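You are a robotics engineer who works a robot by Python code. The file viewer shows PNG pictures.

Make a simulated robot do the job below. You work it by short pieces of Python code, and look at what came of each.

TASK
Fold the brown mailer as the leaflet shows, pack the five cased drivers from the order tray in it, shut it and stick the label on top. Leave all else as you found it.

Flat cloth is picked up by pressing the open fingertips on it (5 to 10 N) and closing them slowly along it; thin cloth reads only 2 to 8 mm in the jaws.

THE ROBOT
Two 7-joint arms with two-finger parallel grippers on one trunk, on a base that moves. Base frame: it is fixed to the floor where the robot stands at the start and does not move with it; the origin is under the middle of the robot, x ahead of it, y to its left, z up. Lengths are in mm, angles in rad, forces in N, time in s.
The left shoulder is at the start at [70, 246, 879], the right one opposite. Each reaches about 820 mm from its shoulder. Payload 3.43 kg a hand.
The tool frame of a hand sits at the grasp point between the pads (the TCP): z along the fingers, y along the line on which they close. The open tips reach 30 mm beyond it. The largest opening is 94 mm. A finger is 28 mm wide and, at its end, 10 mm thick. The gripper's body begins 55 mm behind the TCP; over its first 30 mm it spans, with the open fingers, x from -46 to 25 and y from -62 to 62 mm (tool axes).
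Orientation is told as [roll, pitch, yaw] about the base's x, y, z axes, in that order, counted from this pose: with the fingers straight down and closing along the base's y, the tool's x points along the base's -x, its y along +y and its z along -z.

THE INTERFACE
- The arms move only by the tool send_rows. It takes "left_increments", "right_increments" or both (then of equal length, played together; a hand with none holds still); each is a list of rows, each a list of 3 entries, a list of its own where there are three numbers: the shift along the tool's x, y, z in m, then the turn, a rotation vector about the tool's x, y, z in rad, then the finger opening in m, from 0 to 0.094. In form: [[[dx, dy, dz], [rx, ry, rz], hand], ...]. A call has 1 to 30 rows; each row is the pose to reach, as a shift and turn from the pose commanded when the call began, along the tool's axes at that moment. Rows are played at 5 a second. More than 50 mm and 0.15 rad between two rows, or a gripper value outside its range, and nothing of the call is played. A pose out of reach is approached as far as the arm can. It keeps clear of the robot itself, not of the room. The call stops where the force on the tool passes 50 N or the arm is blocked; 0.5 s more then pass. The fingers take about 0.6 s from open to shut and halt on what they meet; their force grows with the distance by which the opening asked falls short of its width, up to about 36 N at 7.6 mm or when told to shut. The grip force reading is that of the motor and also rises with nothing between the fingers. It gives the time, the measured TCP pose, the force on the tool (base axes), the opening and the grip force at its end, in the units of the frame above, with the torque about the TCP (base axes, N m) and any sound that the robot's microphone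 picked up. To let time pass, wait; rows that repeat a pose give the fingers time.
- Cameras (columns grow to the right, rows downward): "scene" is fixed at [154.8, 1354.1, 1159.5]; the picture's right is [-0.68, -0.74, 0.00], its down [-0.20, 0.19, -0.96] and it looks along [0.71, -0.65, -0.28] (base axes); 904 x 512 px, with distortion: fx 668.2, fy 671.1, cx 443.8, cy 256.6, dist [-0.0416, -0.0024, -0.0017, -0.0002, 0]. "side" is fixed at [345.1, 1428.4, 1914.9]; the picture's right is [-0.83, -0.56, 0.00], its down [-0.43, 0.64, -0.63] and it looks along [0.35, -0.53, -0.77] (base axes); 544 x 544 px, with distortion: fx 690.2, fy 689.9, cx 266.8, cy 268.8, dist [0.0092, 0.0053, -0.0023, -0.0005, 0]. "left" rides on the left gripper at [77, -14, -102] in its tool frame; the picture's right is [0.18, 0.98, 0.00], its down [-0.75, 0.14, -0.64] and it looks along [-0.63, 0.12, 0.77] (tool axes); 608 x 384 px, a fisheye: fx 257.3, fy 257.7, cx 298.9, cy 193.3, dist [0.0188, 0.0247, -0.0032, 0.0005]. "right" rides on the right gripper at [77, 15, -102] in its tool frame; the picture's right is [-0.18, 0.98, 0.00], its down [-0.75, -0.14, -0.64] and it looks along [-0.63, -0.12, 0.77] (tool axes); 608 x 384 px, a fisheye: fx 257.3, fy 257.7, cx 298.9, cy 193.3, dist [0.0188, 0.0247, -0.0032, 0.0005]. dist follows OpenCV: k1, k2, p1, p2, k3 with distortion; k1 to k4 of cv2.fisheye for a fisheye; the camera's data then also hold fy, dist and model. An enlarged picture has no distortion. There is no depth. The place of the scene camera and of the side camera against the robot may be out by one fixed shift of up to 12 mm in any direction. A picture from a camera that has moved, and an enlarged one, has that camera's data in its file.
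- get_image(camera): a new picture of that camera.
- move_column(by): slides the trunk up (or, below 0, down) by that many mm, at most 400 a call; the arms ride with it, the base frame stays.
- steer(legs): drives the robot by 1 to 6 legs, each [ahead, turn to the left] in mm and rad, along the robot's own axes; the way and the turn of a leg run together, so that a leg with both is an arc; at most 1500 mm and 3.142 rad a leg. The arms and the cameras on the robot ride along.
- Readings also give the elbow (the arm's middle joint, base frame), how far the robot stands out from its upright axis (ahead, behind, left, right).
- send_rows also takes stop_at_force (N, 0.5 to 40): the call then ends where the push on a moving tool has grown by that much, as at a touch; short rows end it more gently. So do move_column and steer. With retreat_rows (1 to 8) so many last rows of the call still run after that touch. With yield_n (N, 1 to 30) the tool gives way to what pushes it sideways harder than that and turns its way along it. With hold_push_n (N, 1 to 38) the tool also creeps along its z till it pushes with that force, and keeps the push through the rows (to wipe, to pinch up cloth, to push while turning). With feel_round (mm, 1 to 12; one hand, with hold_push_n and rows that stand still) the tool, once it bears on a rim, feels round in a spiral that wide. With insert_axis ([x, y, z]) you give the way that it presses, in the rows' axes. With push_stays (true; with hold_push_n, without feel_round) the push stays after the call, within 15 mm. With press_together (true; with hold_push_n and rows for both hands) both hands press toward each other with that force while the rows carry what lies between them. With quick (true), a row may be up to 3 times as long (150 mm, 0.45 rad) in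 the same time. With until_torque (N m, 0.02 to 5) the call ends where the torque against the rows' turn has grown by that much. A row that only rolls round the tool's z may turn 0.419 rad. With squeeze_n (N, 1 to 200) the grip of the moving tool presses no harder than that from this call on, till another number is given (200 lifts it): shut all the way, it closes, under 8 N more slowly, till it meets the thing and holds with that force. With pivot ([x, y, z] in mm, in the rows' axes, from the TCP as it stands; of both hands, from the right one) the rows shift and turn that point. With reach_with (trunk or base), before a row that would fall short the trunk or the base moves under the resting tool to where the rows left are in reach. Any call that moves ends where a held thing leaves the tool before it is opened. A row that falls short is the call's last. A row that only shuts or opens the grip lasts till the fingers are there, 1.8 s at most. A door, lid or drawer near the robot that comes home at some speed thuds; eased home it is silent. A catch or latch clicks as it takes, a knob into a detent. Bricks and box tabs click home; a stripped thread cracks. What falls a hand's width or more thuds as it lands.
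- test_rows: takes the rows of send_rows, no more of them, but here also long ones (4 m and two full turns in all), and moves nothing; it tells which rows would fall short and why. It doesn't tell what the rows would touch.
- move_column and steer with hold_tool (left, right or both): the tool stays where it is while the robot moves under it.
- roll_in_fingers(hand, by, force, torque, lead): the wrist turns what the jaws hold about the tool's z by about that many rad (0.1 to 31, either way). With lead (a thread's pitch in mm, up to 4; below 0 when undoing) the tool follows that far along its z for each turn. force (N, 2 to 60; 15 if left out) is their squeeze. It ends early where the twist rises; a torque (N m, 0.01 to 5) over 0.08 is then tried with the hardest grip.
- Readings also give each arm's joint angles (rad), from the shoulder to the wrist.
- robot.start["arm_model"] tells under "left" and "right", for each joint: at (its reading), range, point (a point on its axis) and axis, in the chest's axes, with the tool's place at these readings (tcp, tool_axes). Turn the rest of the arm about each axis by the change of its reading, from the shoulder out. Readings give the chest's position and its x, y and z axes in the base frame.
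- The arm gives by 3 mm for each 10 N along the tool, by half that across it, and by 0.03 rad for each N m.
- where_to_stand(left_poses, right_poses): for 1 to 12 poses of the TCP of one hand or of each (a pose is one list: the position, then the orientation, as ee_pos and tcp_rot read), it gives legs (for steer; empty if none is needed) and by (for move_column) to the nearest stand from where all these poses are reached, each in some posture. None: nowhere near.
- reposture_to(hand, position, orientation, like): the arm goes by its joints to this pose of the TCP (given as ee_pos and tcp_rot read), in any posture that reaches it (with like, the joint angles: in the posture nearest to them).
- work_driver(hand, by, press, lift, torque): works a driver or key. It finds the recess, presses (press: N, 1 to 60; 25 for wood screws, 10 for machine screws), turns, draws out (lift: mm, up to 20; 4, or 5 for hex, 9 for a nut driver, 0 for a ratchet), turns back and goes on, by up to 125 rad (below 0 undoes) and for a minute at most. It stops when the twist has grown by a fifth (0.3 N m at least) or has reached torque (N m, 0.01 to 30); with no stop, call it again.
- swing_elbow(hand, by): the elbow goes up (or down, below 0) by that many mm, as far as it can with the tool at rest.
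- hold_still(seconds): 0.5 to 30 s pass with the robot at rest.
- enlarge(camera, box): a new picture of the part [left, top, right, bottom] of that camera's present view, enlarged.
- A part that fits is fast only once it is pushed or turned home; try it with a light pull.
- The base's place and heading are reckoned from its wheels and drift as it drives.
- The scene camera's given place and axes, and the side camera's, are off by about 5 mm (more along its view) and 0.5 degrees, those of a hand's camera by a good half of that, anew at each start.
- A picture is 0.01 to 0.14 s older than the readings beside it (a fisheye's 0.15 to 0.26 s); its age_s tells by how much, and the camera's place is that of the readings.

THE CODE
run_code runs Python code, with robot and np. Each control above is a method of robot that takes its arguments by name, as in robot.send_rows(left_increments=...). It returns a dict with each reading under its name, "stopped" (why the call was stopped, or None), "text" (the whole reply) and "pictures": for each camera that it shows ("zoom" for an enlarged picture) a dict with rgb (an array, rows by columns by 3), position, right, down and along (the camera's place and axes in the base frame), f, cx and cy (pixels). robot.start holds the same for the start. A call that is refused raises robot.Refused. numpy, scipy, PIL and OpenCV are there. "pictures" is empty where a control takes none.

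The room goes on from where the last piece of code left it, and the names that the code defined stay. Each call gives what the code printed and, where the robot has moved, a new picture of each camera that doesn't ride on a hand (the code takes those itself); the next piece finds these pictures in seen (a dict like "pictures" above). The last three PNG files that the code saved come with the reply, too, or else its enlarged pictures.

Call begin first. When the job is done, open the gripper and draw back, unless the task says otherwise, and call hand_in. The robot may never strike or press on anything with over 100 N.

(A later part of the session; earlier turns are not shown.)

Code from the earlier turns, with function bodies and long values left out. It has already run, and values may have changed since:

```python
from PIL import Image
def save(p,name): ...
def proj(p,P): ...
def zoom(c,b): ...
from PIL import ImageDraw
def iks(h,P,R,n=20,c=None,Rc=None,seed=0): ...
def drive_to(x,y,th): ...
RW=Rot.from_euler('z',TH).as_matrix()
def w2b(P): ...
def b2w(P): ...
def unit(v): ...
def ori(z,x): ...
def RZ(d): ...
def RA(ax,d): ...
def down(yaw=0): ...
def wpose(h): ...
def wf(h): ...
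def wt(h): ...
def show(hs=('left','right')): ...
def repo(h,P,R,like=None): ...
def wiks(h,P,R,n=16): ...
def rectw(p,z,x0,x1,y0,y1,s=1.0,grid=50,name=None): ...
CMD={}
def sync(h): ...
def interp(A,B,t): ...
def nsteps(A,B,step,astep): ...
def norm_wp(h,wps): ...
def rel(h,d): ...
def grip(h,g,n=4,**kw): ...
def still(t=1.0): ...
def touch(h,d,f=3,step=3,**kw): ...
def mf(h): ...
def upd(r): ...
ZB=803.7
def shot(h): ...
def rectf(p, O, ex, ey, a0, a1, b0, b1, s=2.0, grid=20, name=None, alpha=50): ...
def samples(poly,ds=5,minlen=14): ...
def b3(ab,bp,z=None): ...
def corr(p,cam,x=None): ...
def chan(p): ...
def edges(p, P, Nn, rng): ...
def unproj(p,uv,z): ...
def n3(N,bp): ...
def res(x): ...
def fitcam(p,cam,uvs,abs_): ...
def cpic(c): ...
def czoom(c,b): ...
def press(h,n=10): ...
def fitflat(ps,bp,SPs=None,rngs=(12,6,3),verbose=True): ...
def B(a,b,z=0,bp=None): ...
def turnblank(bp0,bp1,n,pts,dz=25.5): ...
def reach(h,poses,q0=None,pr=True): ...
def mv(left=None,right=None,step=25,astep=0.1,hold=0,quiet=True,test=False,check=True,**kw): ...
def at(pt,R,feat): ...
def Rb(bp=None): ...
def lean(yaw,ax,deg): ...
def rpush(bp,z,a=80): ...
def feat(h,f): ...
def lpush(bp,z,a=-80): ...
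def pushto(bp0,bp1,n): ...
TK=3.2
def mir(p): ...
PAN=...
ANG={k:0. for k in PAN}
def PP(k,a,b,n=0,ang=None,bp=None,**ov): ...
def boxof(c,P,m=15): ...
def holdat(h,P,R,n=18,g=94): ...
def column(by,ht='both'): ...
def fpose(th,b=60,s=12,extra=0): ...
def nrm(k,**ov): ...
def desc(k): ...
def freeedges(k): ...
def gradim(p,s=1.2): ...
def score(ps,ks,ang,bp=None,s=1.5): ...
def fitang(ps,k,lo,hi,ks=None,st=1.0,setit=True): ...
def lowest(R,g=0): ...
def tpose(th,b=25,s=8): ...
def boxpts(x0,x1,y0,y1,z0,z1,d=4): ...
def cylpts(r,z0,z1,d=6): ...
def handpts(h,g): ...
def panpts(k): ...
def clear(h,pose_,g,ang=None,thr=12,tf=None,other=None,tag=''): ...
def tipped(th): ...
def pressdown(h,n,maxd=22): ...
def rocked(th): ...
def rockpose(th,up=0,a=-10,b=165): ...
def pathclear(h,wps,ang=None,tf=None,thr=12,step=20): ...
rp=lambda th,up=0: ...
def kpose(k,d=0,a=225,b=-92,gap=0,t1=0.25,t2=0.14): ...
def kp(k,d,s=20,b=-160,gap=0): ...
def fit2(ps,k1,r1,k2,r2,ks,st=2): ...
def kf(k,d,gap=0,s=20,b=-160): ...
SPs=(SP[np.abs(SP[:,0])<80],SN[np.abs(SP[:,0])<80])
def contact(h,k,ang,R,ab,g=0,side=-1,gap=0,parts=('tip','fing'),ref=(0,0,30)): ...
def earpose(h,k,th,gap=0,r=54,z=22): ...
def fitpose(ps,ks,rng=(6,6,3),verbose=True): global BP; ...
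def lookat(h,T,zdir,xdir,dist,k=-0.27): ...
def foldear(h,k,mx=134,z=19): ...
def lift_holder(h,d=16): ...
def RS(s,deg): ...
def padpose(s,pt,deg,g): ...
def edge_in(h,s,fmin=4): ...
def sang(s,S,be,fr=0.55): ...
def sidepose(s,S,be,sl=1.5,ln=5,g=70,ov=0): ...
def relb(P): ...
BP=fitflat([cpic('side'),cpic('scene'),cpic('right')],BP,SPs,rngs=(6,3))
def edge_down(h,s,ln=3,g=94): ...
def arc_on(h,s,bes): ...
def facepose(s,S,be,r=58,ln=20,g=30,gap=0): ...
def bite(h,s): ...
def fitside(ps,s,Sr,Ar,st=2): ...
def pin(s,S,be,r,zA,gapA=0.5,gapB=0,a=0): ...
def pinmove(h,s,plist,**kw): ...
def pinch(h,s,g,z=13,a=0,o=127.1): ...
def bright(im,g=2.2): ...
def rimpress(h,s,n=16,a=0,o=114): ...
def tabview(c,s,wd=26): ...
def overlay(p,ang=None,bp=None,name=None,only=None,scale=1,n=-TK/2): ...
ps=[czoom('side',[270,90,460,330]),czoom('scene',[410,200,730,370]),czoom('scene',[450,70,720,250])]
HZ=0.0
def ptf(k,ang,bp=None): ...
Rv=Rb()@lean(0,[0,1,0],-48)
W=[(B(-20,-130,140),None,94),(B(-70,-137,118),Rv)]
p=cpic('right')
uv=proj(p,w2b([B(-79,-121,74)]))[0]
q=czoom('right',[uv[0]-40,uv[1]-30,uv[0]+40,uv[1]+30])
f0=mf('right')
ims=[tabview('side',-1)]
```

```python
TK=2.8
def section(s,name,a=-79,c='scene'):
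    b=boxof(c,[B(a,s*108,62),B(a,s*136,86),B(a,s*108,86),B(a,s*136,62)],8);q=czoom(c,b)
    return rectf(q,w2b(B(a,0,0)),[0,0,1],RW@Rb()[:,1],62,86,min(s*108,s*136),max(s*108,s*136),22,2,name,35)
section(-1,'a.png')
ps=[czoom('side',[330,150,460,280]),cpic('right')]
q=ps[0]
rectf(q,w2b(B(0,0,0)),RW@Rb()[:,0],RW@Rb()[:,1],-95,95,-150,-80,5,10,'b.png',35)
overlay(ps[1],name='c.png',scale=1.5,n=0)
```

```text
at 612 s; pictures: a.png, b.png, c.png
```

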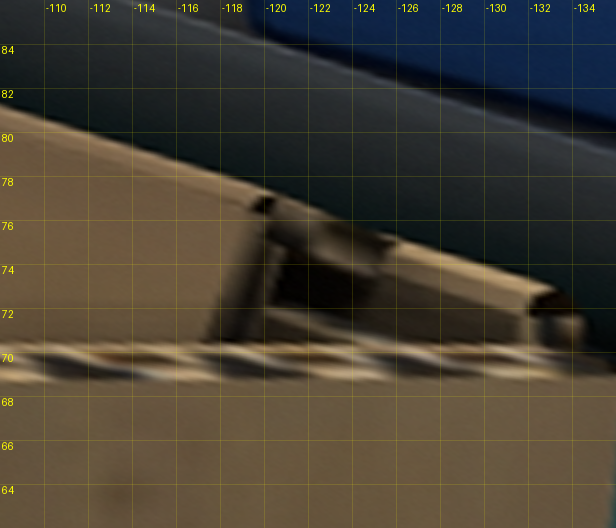

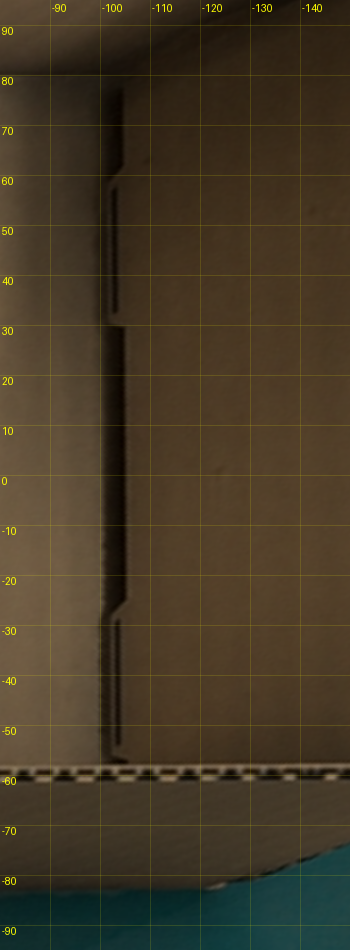

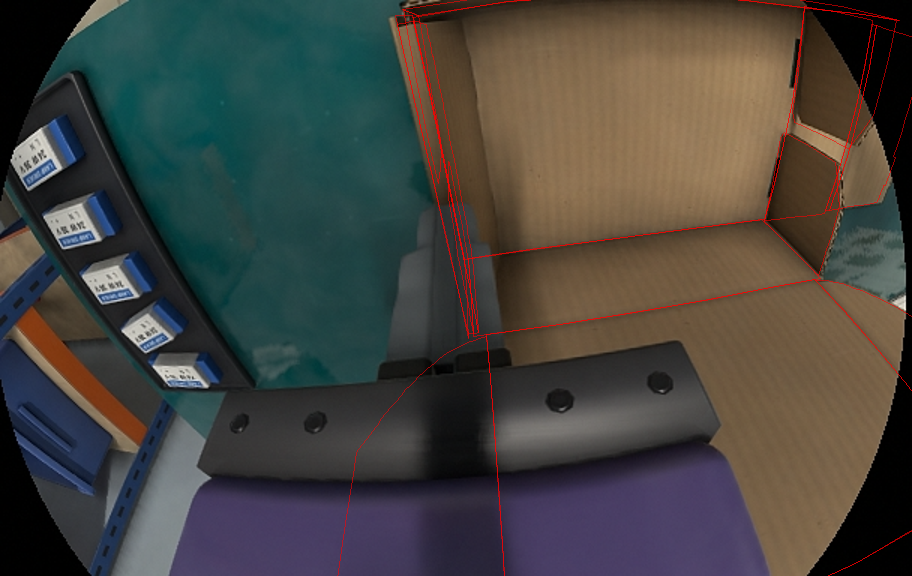

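```python
def tv(s):
    b=boxof('side',[B(a,s*o,0) for a in(20,70) for o in(100,120)],3);return bright(zoom('side',b)['rgb'],1.8)
Rr=RS(-1,0)
mv(right=[(B(0,-121.5,30+80),Rr,0)],hold=3);f0=mf('right')
T1=[tv(-1)];S1=[np.array(section(-1,None))]
for tgt in(10,25):
    for i in range(14):
        mv(right=[rel('right',[0,0,-1.8])],hold=2);f=(mf('right')-f0);print(relb(feat('right',[0,0,30])).round(1),f.round(1))
        if f[2]>tgt:break
    T1.append(tv(-1));S1.append(np.array(section(-1,None)))
Image.fromarray(np.hstack(T1)).save('a.png');Image.fromarray(np.hstack(S1)).save('b.png')
```

```text
[   0.6 -121.8   78.1] [-0.3  0.   0.4]
[  -1.1 -123.3   77. ] [-0.7 -0.5  1.2]
[  -1.2 -122.8   76.5] [-0.5  0.2  3.8]
[   0.2 -123.8   76.1] [-0.3 -1.   7.1]
[   0.2 -123.7   76. ] [-0.  -1.6 11.6]
[   0.2 -123.7   76. ] [-0.1 -1.7 15.4]
[   0.2 -123.6   75.9] [-0.3 -2.3 18.2]
!! right off by [ 0.3 -2.2 10.2]
[   0.2 -123.7   75.8] [ 0.2 -2.9 23.6]
!! right off by [ 0.3 -2.1 12. ]
[   0.2 -123.6   75.8] [ 0.3 -3.5 26.8]
at 619 s; pictures: scene, side, a.png, b.png
```

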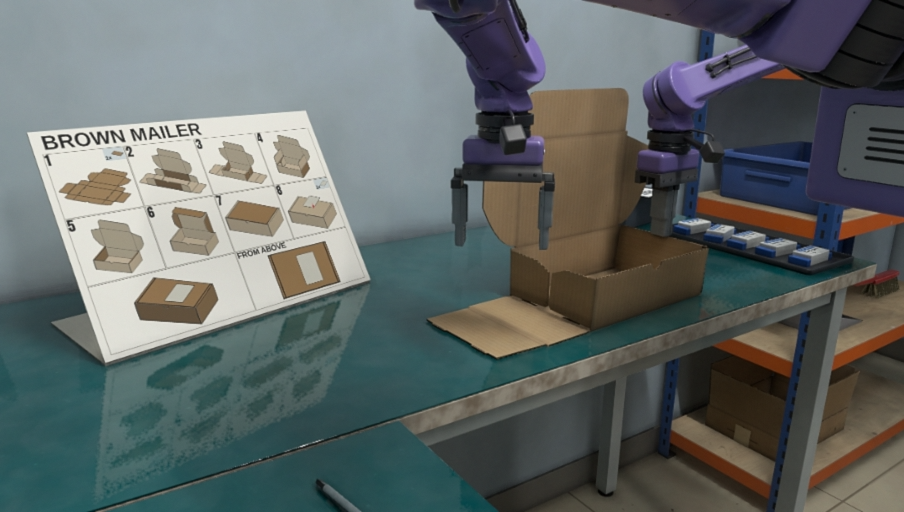

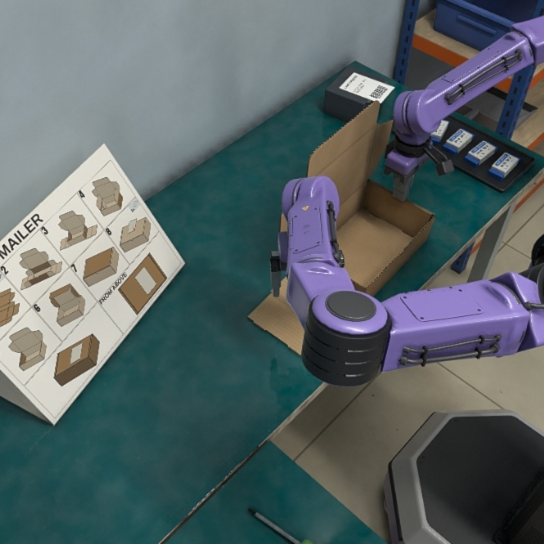

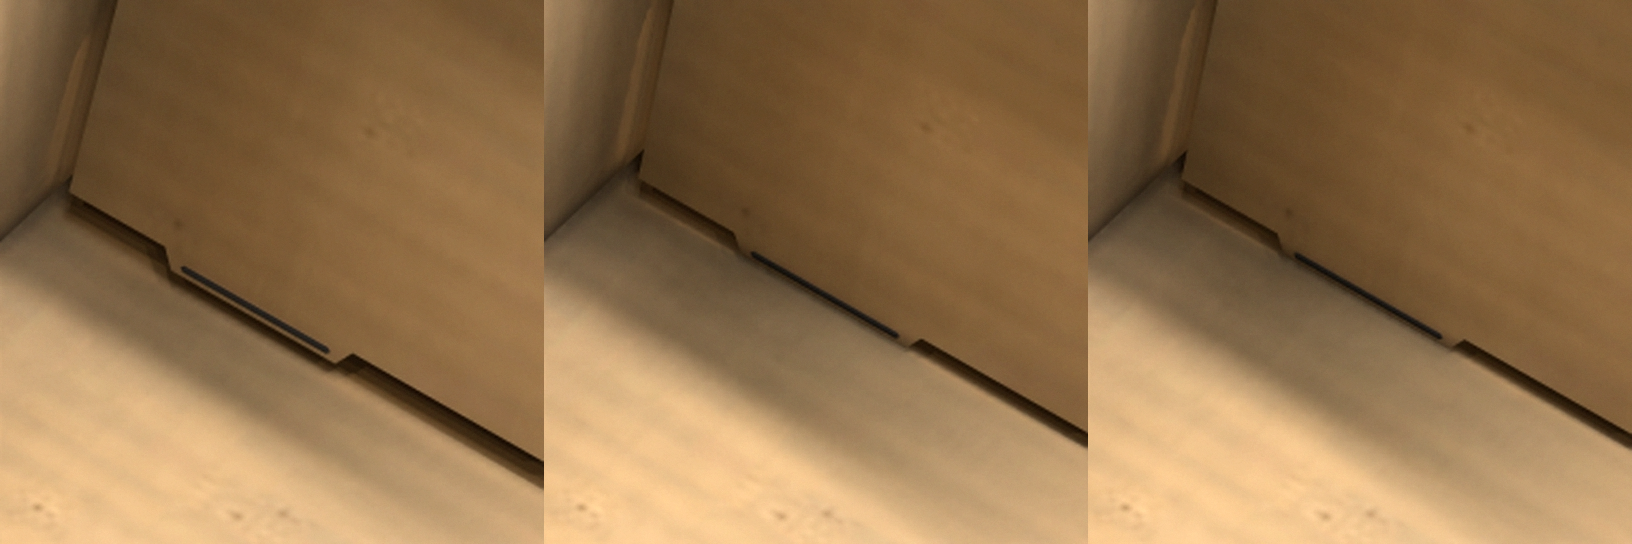

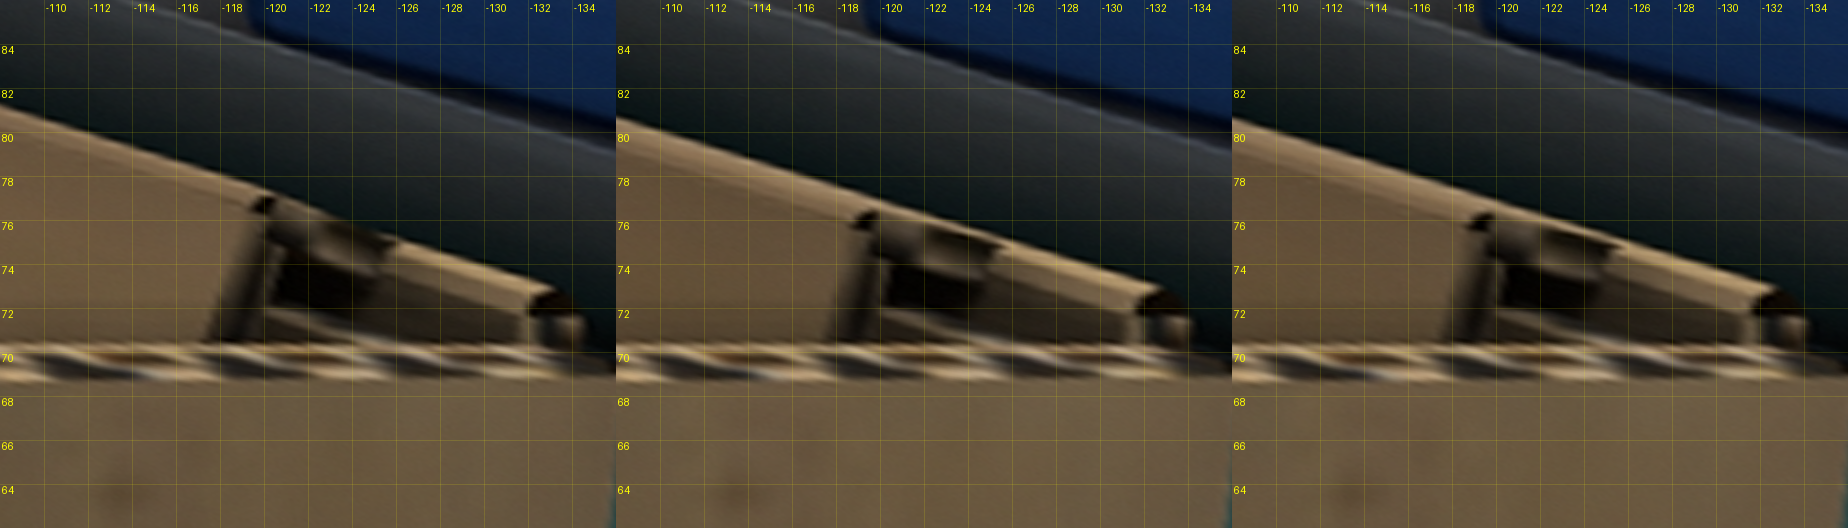

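```python
ANG.update({'SR':89,'MR':76,'IR':97})
def footpose(s,o,z=9,a=0,ln=42):
    R=Rb()@RA([1,0,0],s*ln)@down(90*s);return (at(B(a,s*o,z+28*np.sin(np.radians(ln))),R,[-14,0,30]),R,0)
w=footpose(-1,104,4);print(w[1].round(2),relb(w[0]))
Rr2=RS(-1,18);Pr2=at(B(0,-121,76),Rr2,[0,0,30])
for o in(100,118):clear('left',footpose(-1,o,4),0,other=('right',wpose('right'),0));clear('left',footpose(-1,o,4),0,other=('right',(Pr2,Rr2),0))
W=[(B(-5,90,170),Rb()@down(-90),0),(footpose(-1,60,70)[0],w[1]),footpose(-1,85,10),footpose(-1,100,4)]
pathclear('left',W);mv(left=W,test=True)
```

```text
[[-0.03  1.    0.03]
 [ 0.74  0.04 -0.67]
 [-0.67 -0.   -0.74]] [ -0.    -73.522  35.662]
 left tip-table 8, tip-base 4, tip-IR 12, hands 32
 left tip-table 8, tip-base 4, tip-IR 12, hands 43
 left tip-table 8, tip-base 4, tip-FR 5, tip-KR 3, tip-SR 6, tip-IR -0, hands 19
 left tip-table 8, tip-base 4, tip-FR 5, tip-KR 3, tip-SR 6, tip-IR -0, hands 30
 seg 2 tip-base 10, cam-FL 9, cam-KL 10
 seg 3 tip-table 8, tip-base 4, tip-IR 12
pathclear done
every row is in reach
at 619 s; pictures: scene, side
```

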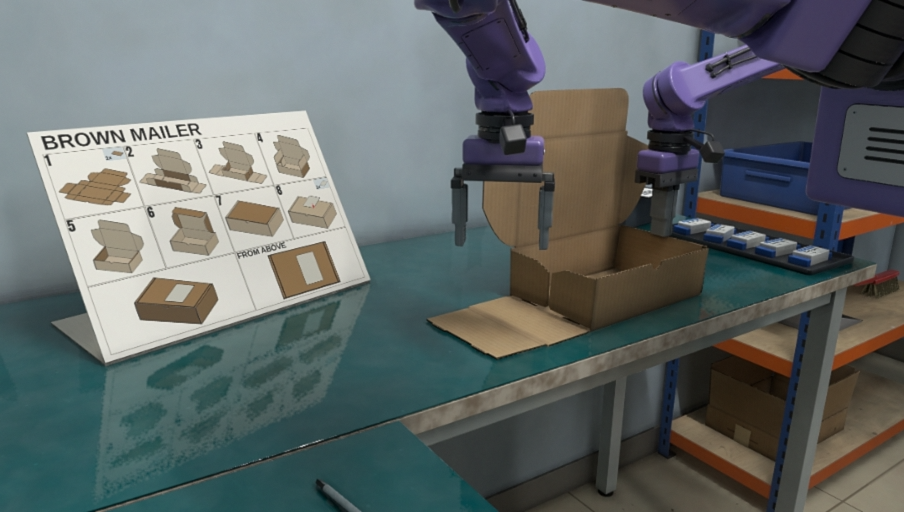

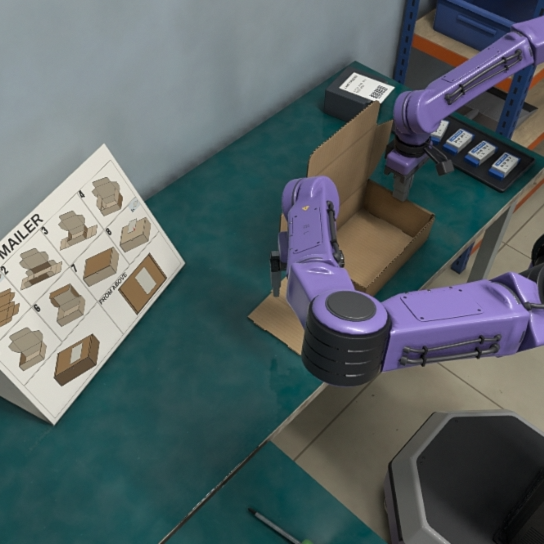

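```python
mv(right=[rel('right',[0,0,7])],step=2,hold=2);print((mf('right')-f0).round(1));fr0=f0.copy()
W=[(B(-5,90,170),Rb()@down(-90),0),(footpose(-1,55,75)[0],w[1]),footpose(-1,80,20),footpose(-1,90,4),footpose(-1,103,4)]
mv(left=W,step=15,hold=3);fl0=mf('left')
for o in np.arange(106,126,1.5):
    mv(left=[footpose(-1,o,4)],hold=2);fl=mf('left')-fl0
    print(o,relb(feat('left',[-14,0,30])).round(1),fl.round(1),'R',relb(feat('right',[0,0,30])).round(1),(mf('right')-fr0).round(1))
    if fl[1]>11:break
section(-1,'b.png');save(cpic('left'),'a.png')
```

```text
[-0.5 -0.9 11.6]
106.0 [   1.1 -104.9   21.6] [-0.   0.4  0.6] R [   0.2 -123.6   75.9] [-0.4 -1.4 11.6]
107.5 [   0.6 -105.1   23. ] [-0.5  0.6  0.1] R [   0.2 -123.7   75.9] [-0.4 -1.3 11.7]
109.0 [   2.6 -107.3   22.3] [-0.7  0.8  0.3] R [   0.2 -123.6   75.9] [-0.4 -0.8 11.9]
110.5 [   2.5 -107.4   23.2] [-0.3  0.4  0.5] R [   0.2 -123.7   75.9] [-1.  -1.3 11.6]
112.0 [   0.5 -111.4   23. ] [0.  0.7 0.7] R [   0.2 -123.7   75.9] [-0.2 -1.4 11.7]
113.5 [   0.4 -111.5   23. ] [ 0.2  2.5 -0.7] R [   0.2 -123.7   75.9] [-0.5 -1.9 12. ]
115.0 [   0.4 -111.7   23. ] [-0.9  6.1  1.6] R [   0.2 -123.7   75.9] [ 0.  -2.8 11.6]
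116.5 [   0.4 -111.8   23. ] [-1.2  9.2  1.9] R [   0.2 -123.7   75.9] [-0.3 -3.9 12. ]
118.0 [   0.5 -110.2   22.5] [-2.7 12.   2.1] R [   0.2 -123.7   76. ] [ 0.4 -4.4 11.4]
at 634 s; pictures: scene, side, b.png, a.png
```

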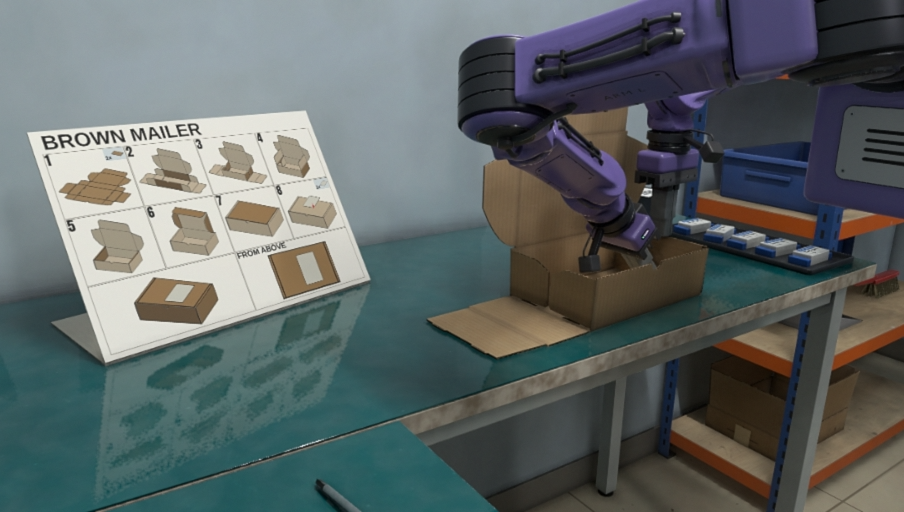

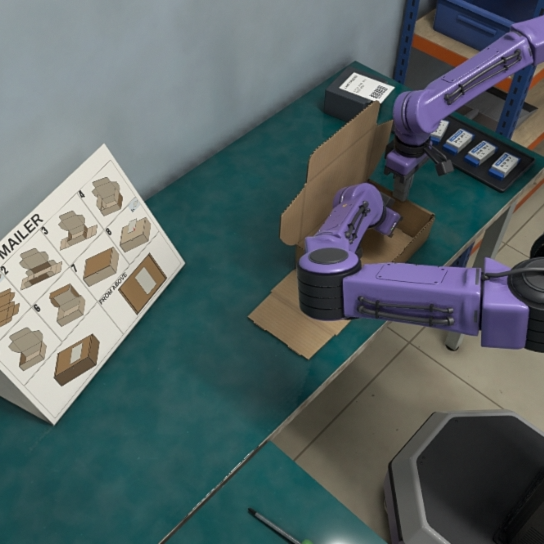

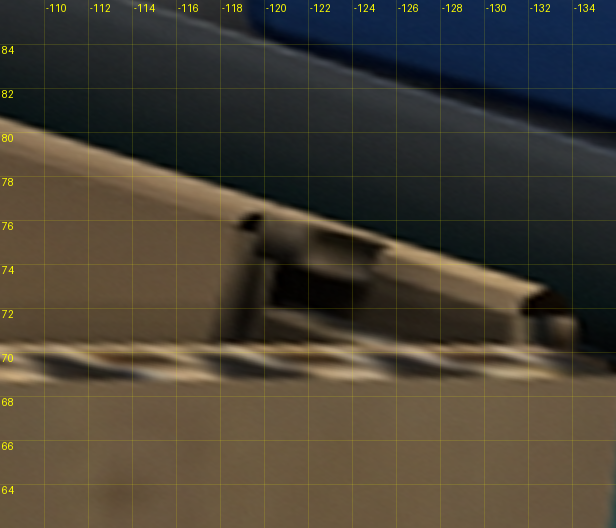

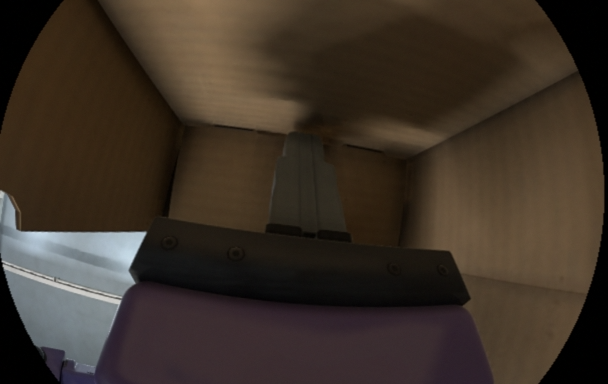

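```python
def tabs(h,s,name=None):
    p=cpic(h);ims=[]
    for a in(-43,43):
        uv=proj(p,w2b([B(a,s*115,2)]))[0];ims.append(bright(zoom(h,[uv[0]-32,uv[1]-16,uv[0]+32,uv[1]+16])['rgb'],2.5)[190:420])
    im=np.hstack(ims)
    if name:Image.fromarray(im).save(name)
    return im
T1=[tabs('left',-1)]
for o in np.arange(119.5,130,1.2):
    mv(left=[footpose(-1,o,4)],hold=2);fl=mf('left')-fl0
    print(o,relb(feat('left',[-14,0,30])).round(1),fl.round(1),'R',relb(feat('right',[0,0,30])).round(1),(mf('right')-fr0).round(1))
    if fl[1]>16 or relb(feat('left',[-14,0,30]))[1]<-119:break
T1.append(tabs('left',-1));Image.fromarray(np.vstack(T1)).save('a.png')
```

```text
119.5 [   0.5 -110.4   22.4] [-3.1 16.7  4.1] R [   0.3 -123.7   76. ] [ 0.8 -5.4 11.3]
at 635 s; pictures: scene, side, a.png
```

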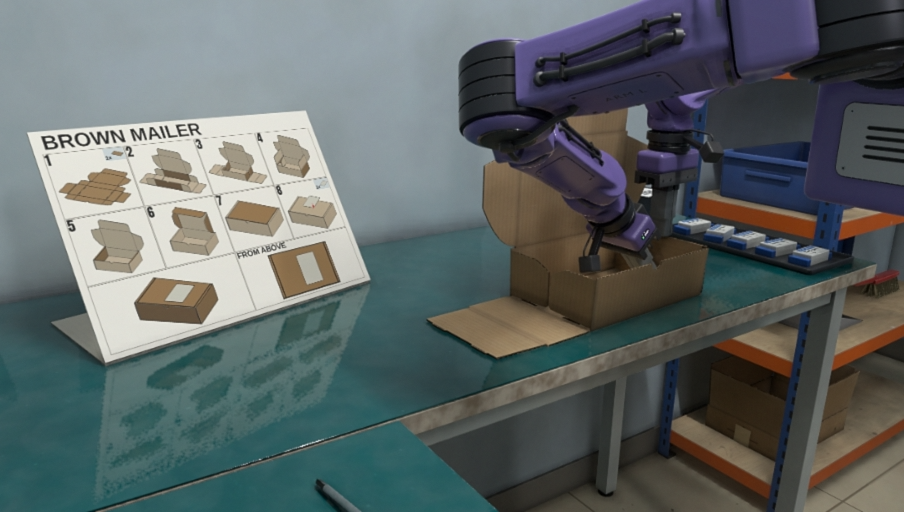

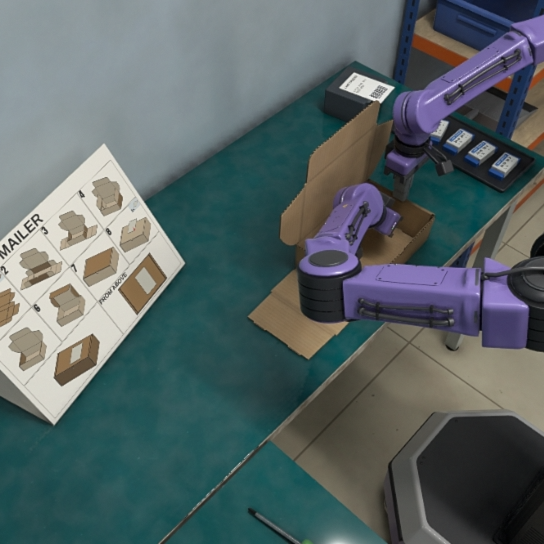

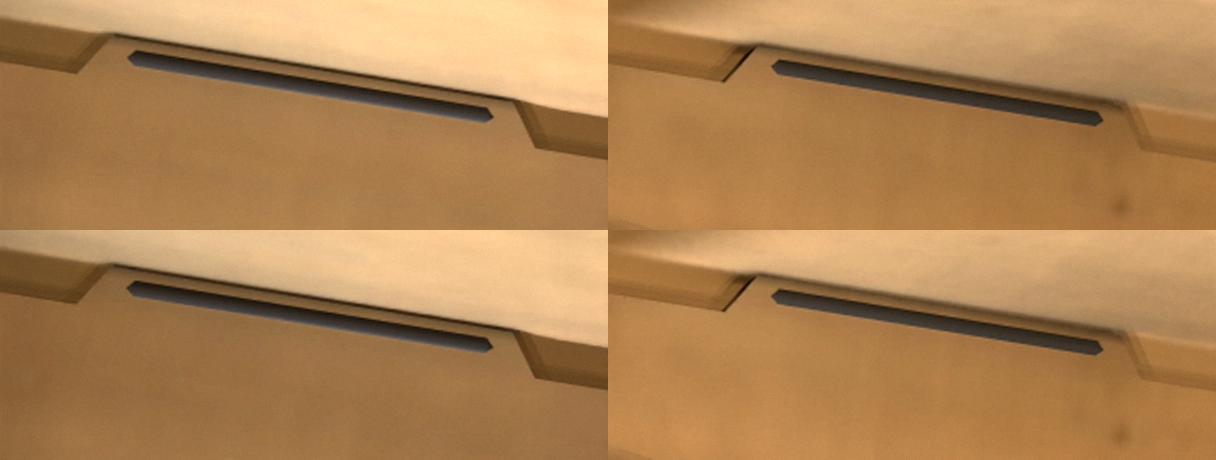

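```python
def rep():
    fl=mf('left')-fl0;print('L',relb(feat('left',[-14,0,30])).round(1),fl.round(1),'R',relb(feat('right',[0,0,30])).round(1),(mf('right')-fr0).round(1));return fl
mv(left=[footpose(-1,115,6)],hold=2);rep()
for i in range(3):
    mv(right=[rel('right',[0,0,1.1])],hold=2);rep()
for o in np.arange(116,126,1.2):
    mv(left=[footpose(-1,o,6.5)],hold=2);fl=rep()
    if fl[1]>11 or relb(feat('left',[-14,0,30]))[1]<-119.5:break
tabs('left',-1,'a.png');section(-1,'b.png')
```

```text
L [   0.6 -110.4   22.5] [-2.1 10.3 -1. ] R [   0.2 -123.8   76. ] [ 0.2 -3.1 12.1]
L [   0.6 -110.4   22.5] [-2.1  8.9 -1.8] R [   0.2 -123.9   76. ] [-0.3 -3.9 12. ]
L [   0.6 -110.5   22.5] [-3.9  8.8 -1.2] R [   0.4 -123.9   76. ] [-0.7 -3.4 10. ]
L [   2.3 -111.8   23.1] [-2.9  6.1 -0. ] R [  -0.7 -122.8   75.6] [ 1.3 -2.7  5.3]
L [   2.6 -112.1   23.5] [-2.3  4.9 -0.6] R [  -0.9 -122.9   75.5] [ 1.3 -1.8  5. ]
L [   1.5 -114.    25.4] [-2.1  5.9 -0.2] R [  -1.1 -122.8   75.4] [ 0.9 -2.1  5. ]
L [   2.9 -114.9   25.6] [-1.8  5.4 -2. ] R [  -1.2 -122.9   75.4] [ 0.5 -2.4  5.5]
L [   2.3 -115.3   25.4] [-2.1  6.3 -0.2] R [  -1.8 -123.1   74.9] [ 0.1 -2.7  5.5]
L [   2.2 -115.5   25.3] [-2.6  7.3  2. ] R [  -1.8 -123.    74.9] [ 0.2 -2.7  5. ]
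L [   3.4 -116.7   25.1] [-2.9  9.4  2.5] R [  -1.8 -123.1   75. ] [ 0.8 -3.7  5.5]
L [   2.6 -117.1   25. ] [-1.9  9.7  2.3] R [  -1.8 -123.4   75. ] [ 0.4 -3.7  5.4]
L [   2.6 -117.2   25. ] [-0.5 10.6  2. ] R [  -1.8 -123.4   75. ] [-1.1 -4.9  5.4]
L [   3.5 -121.7   27.2] [-1.8  7.9  4.4] R [  -0.  -121.8   75.3] [-0.1 -2.   4.2]
at 644 s; pictures: scene, side, a.png, b.png
```

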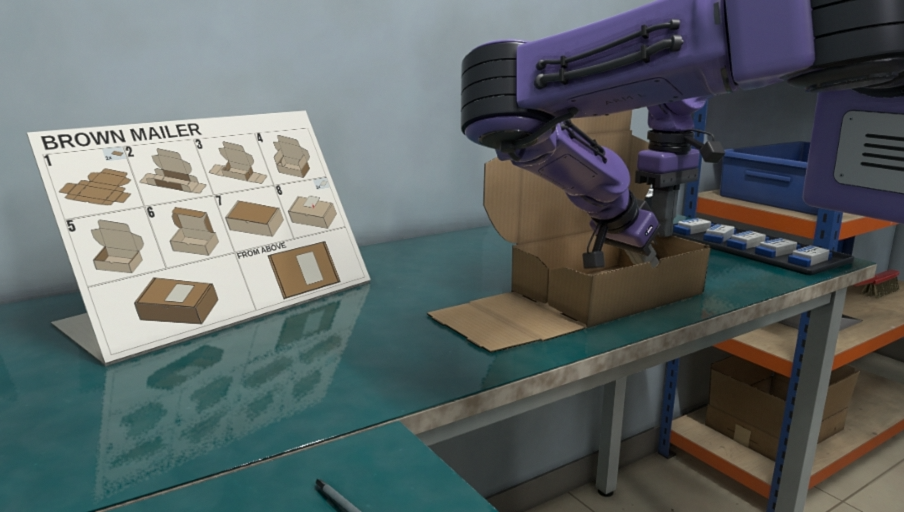

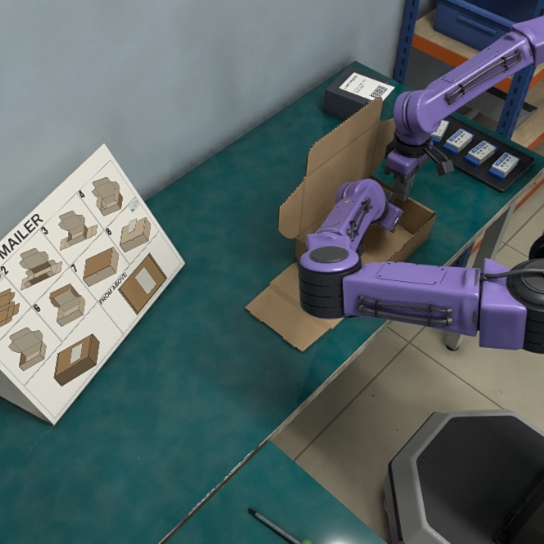

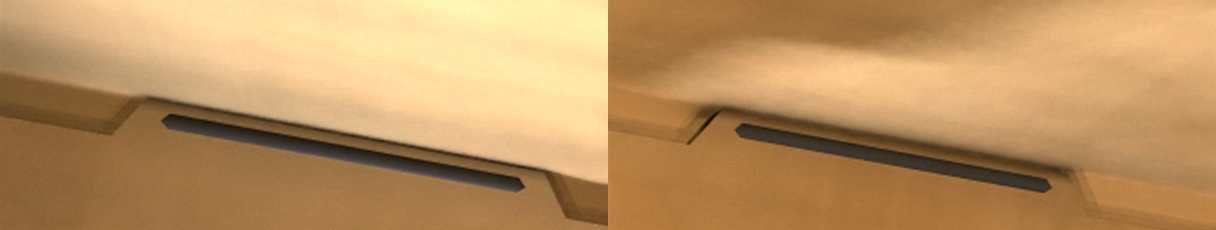

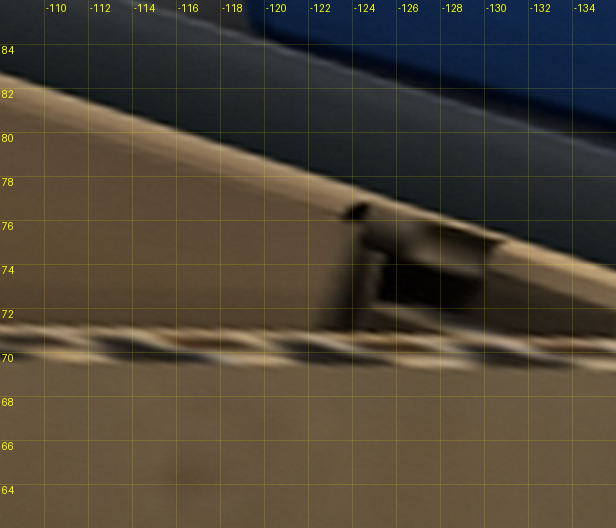

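```python
mv(left=[footpose(-1,95,10)],step=6);mv(right=[rel('right',[0,0,25])],step=6,hold=2);sync('right');sync('left')
BP=fitflat([cpic('side'),cpic('scene')],BP+[3,-4,-0.03],(SPs[0][SPs[0][:,1]>0],SPs[1][SPs[0][:,1]>0]),rngs=(12,6,3))
ps=[czoom('side',[270,90,460,360]),czoom('scene',[410,200,730,370])]
fitpose(ps,['SL','IL','SR','F','FL','KL']);overlay(ps[1],name='a.png',n=0);overlay(cpic('right'),name='b.png',n=0,scale=1.5);section(-1,'c.png')
```

```text
blank [477.8  37.9] 0.11 n 82 med 0.44
pose [477.   37.3  -0.2] 278.6
at 647 s; pictures: scene, side, a.png, b.png, c.png
```

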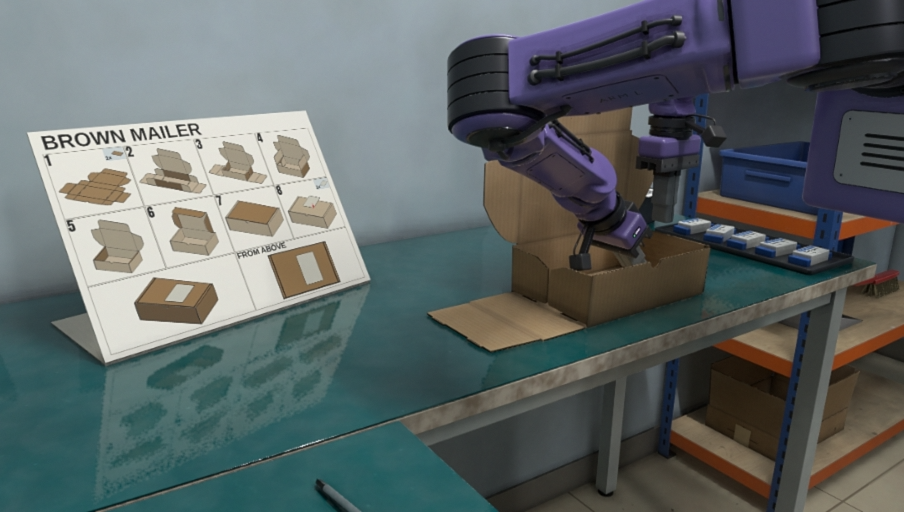

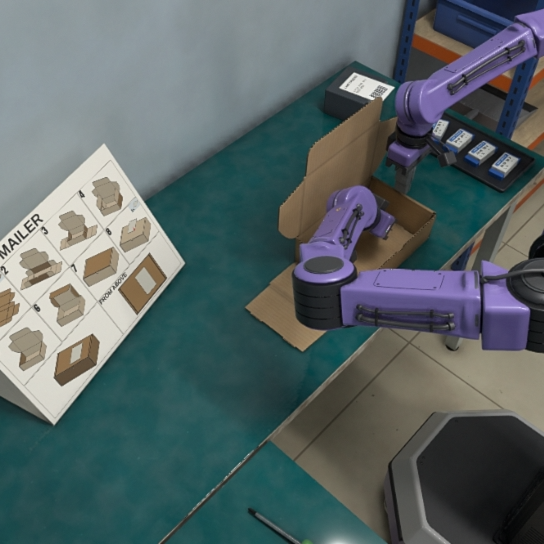

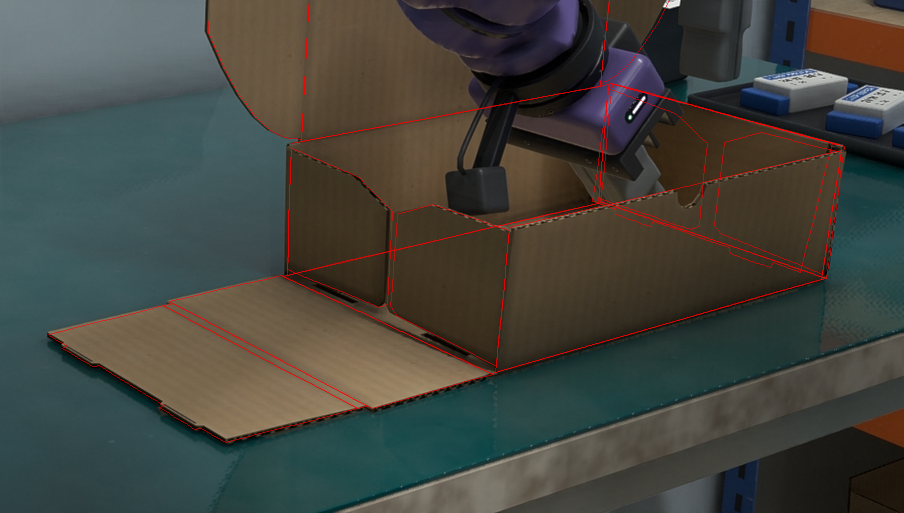

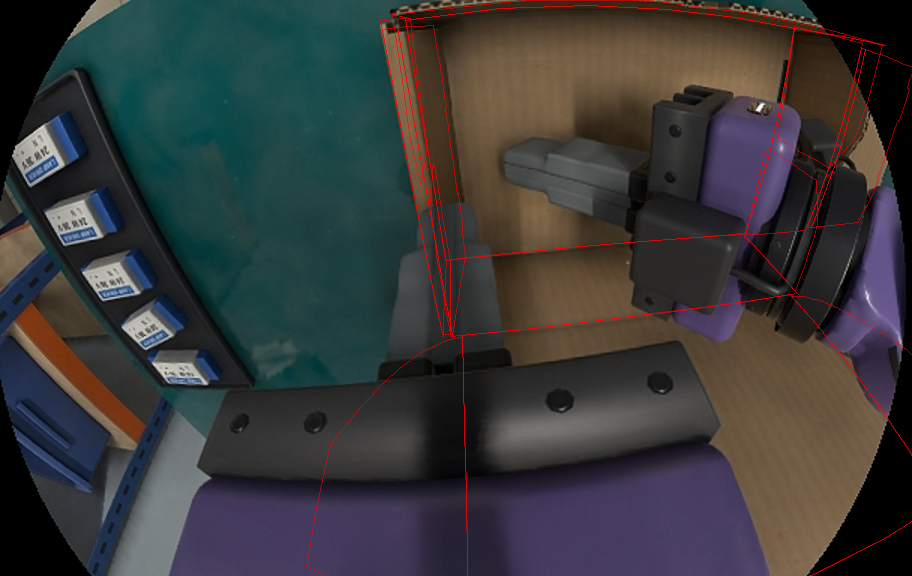

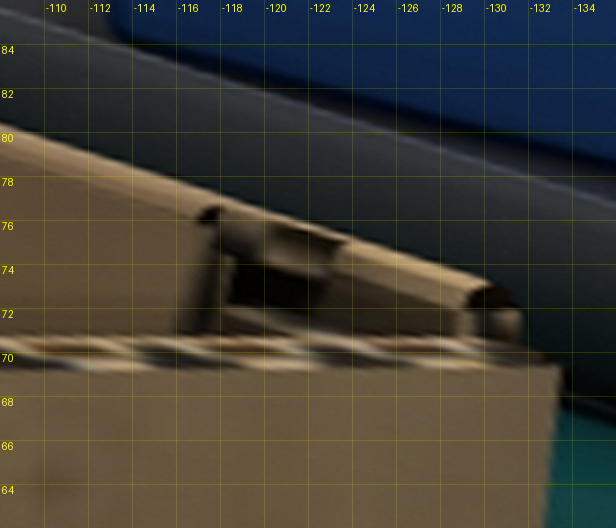

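```python
def toppose(s,ln,z,o=124.5): R=RS(s,ln);return (at(B(0,s*o,z),R,[0,0,30]),R,0)
mv(right=[toppose(-1,28,95),toppose(-1,28,78)],step=8,hold=3);fr0=mf('right')
for i in range(12):
    mv(right=[rel('right',[0,0,-1.8])],hold=2);f=mf('right')-fr0
    if f[2]>16:break
print(relb(feat('right',[0,0,30])).round(1),f.round(1))
mv(left=[footpose(-1,100,3),footpose(-1,108,3)],step=6,hold=3);fl0=mf('left')
for o in np.arange(111,130,1.5):
    mv(left=[footpose(-1,o,3+max(0,o-114)*0.15)],hold=2);fl=rep()
    if fl[1]>16:break
tabs('left',-1,'a.png');section(-1,'b.png')
```

```text
!! right off by [-0.5 -1.8 10.7]
[  -0.5 -125.9   74.5] [-1.5 -1.6 17.3]
L [   2.7 -109.3   22.3] [0.1 0.7 0.2] R [  -0.5 -126.    74.5] [-2.9 -1.9 19. ]
L [   2.5 -109.6   22.4] [0.5 4.1 0.6] R [  -0.5 -126.    74.5] [-2.2 -2.9 19. ]
L [   2.1 -110.6   23. ] [ 0.9  6.7 -0.9] R [  -0.5 -126.    74.5] [-2.6 -3.4 18.8]
L [   1.  -112.    22.6] [1.6 7.  0. ] R [  -0.4 -125.9   74.5] [-2.6 -3.1 19. ]
L [   1.1 -112.5   22.6] [1.  9.5 0.5] R [  -0.4 -125.9   74.5] [-2.8 -3.5 18.8]
L [   0.4 -112.5   22.7] [ 1.6  8.5 -1.2] R [  -0.4 -125.9   74.5] [-2.9 -3.2 19.2]
L [   0.4 -114.1   22.2] [0.6 9.4 0.2] R [  -0.4 -125.8   74.5] [-2.5 -3.2 18.5]
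L [  -0.  -115.9   22.3] [-0.   9.8  0.2] R [  -0.4 -125.7   74.5] [-2.3 -3.  18.6]
L [   2.5 -117.2   23.2] [-0.3 11.2  0.2] R [  -0.3 -125.7   74.5] [-2.6 -3.7 18.6]
L [   2.7 -117.3   23.1] [-0.1 12.3 -0.1] R [  -0.3 -125.8   74.4] [-2.2 -3.9 18.8]
L [   1.6 -118.    22.9] [-0.2 16.6 -0.6] R [  -0.3 -126.    74.4] [-2.8 -4.9 18.6]
at 665 s; pictures: scene, side, a.png, b.png
```

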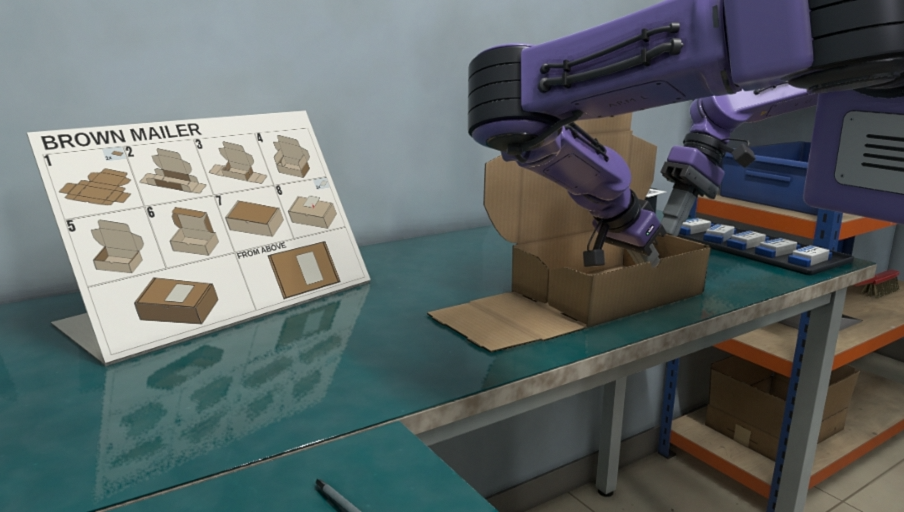

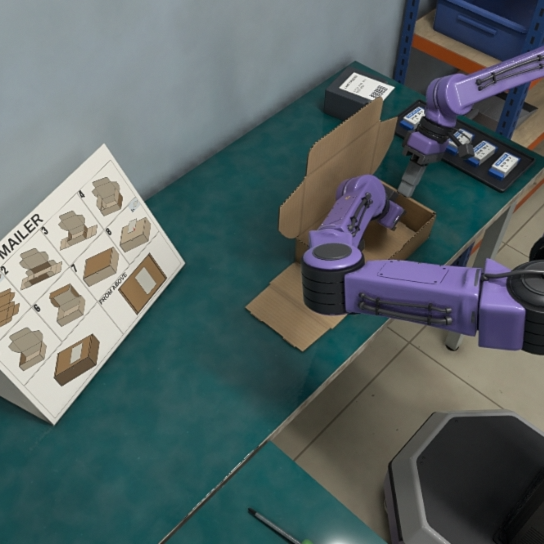

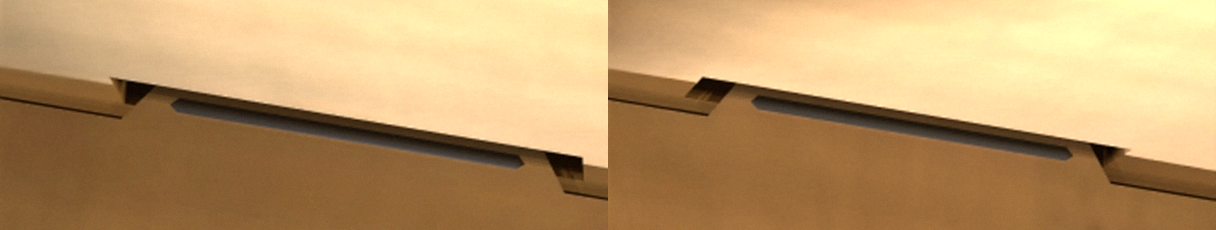

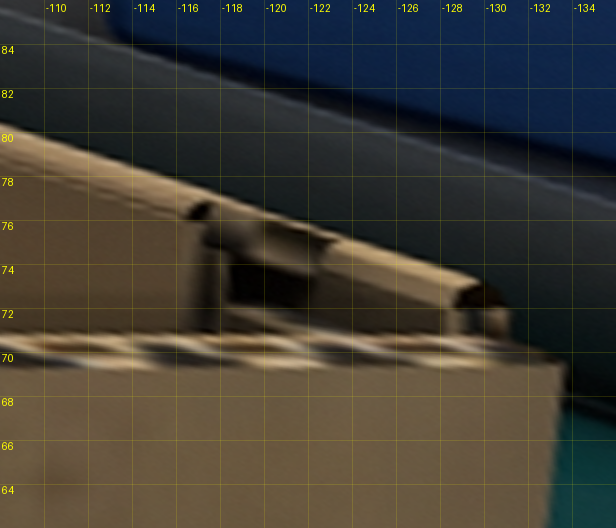

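```python
T1=[tabs('left',-1)]
mv(left=[rel('left',[0,-1,-2])],hold=2);rep()
mv(left=[rel('left',[0,0,-2])],hold=2);rep();T1.append(tabs('left',-1))
P,R=CMD['right'];tip=P+R@[0,0,30]
for ln,do in((18,0.8),(8,1.8),(0,2.6)):
    R=RS(-1,ln);mv(right=[(at(tip+[0,do,0],R,[0,0,30]),R)],astep=0.04,hold=2);rep()
T1.append(tabs('left',-1));Image.fromarray(np.vstack(T1)).save('a.png');section(-1,'b.png')
```

```text
L [   0.9 -117.6   22.2] [ 0.6 18.4  0.5] R [  -0.3 -125.9   74.4] [-2.9 -6.2 18.3]
L [   2.1 -117.8   20.6] [ 0.1 17.8  0.8] R [  -0.3 -125.9   74.4] [-2.6 -5.  18.7]
!! right off by [ 0.4 -1.3 10.7]
L [   0.7 -116.9   19. ] [ 0.2 19.4  0. ] R [   0.4 -125.    74.3] [-3.  -8.6 18. ]
!! right off by [-0.4 -2.5 10.1]
L [   0.9 -117.    18.6] [ 0.5 19.9 -0.6] R [  -0.4 -125.3   73.7] [ -2.2 -12.   19. ]
!! right off by [-0.9 -3.8 11.8]
>> heard: click, click
L [   0.7 -117.    18.8] [-0.5 20.8 -0.1] R [  -0.9 -126.3   75.4] [ -1.9 -15.8  23. ]
at 671 s; pictures: scene, side, a.png, b.png
```

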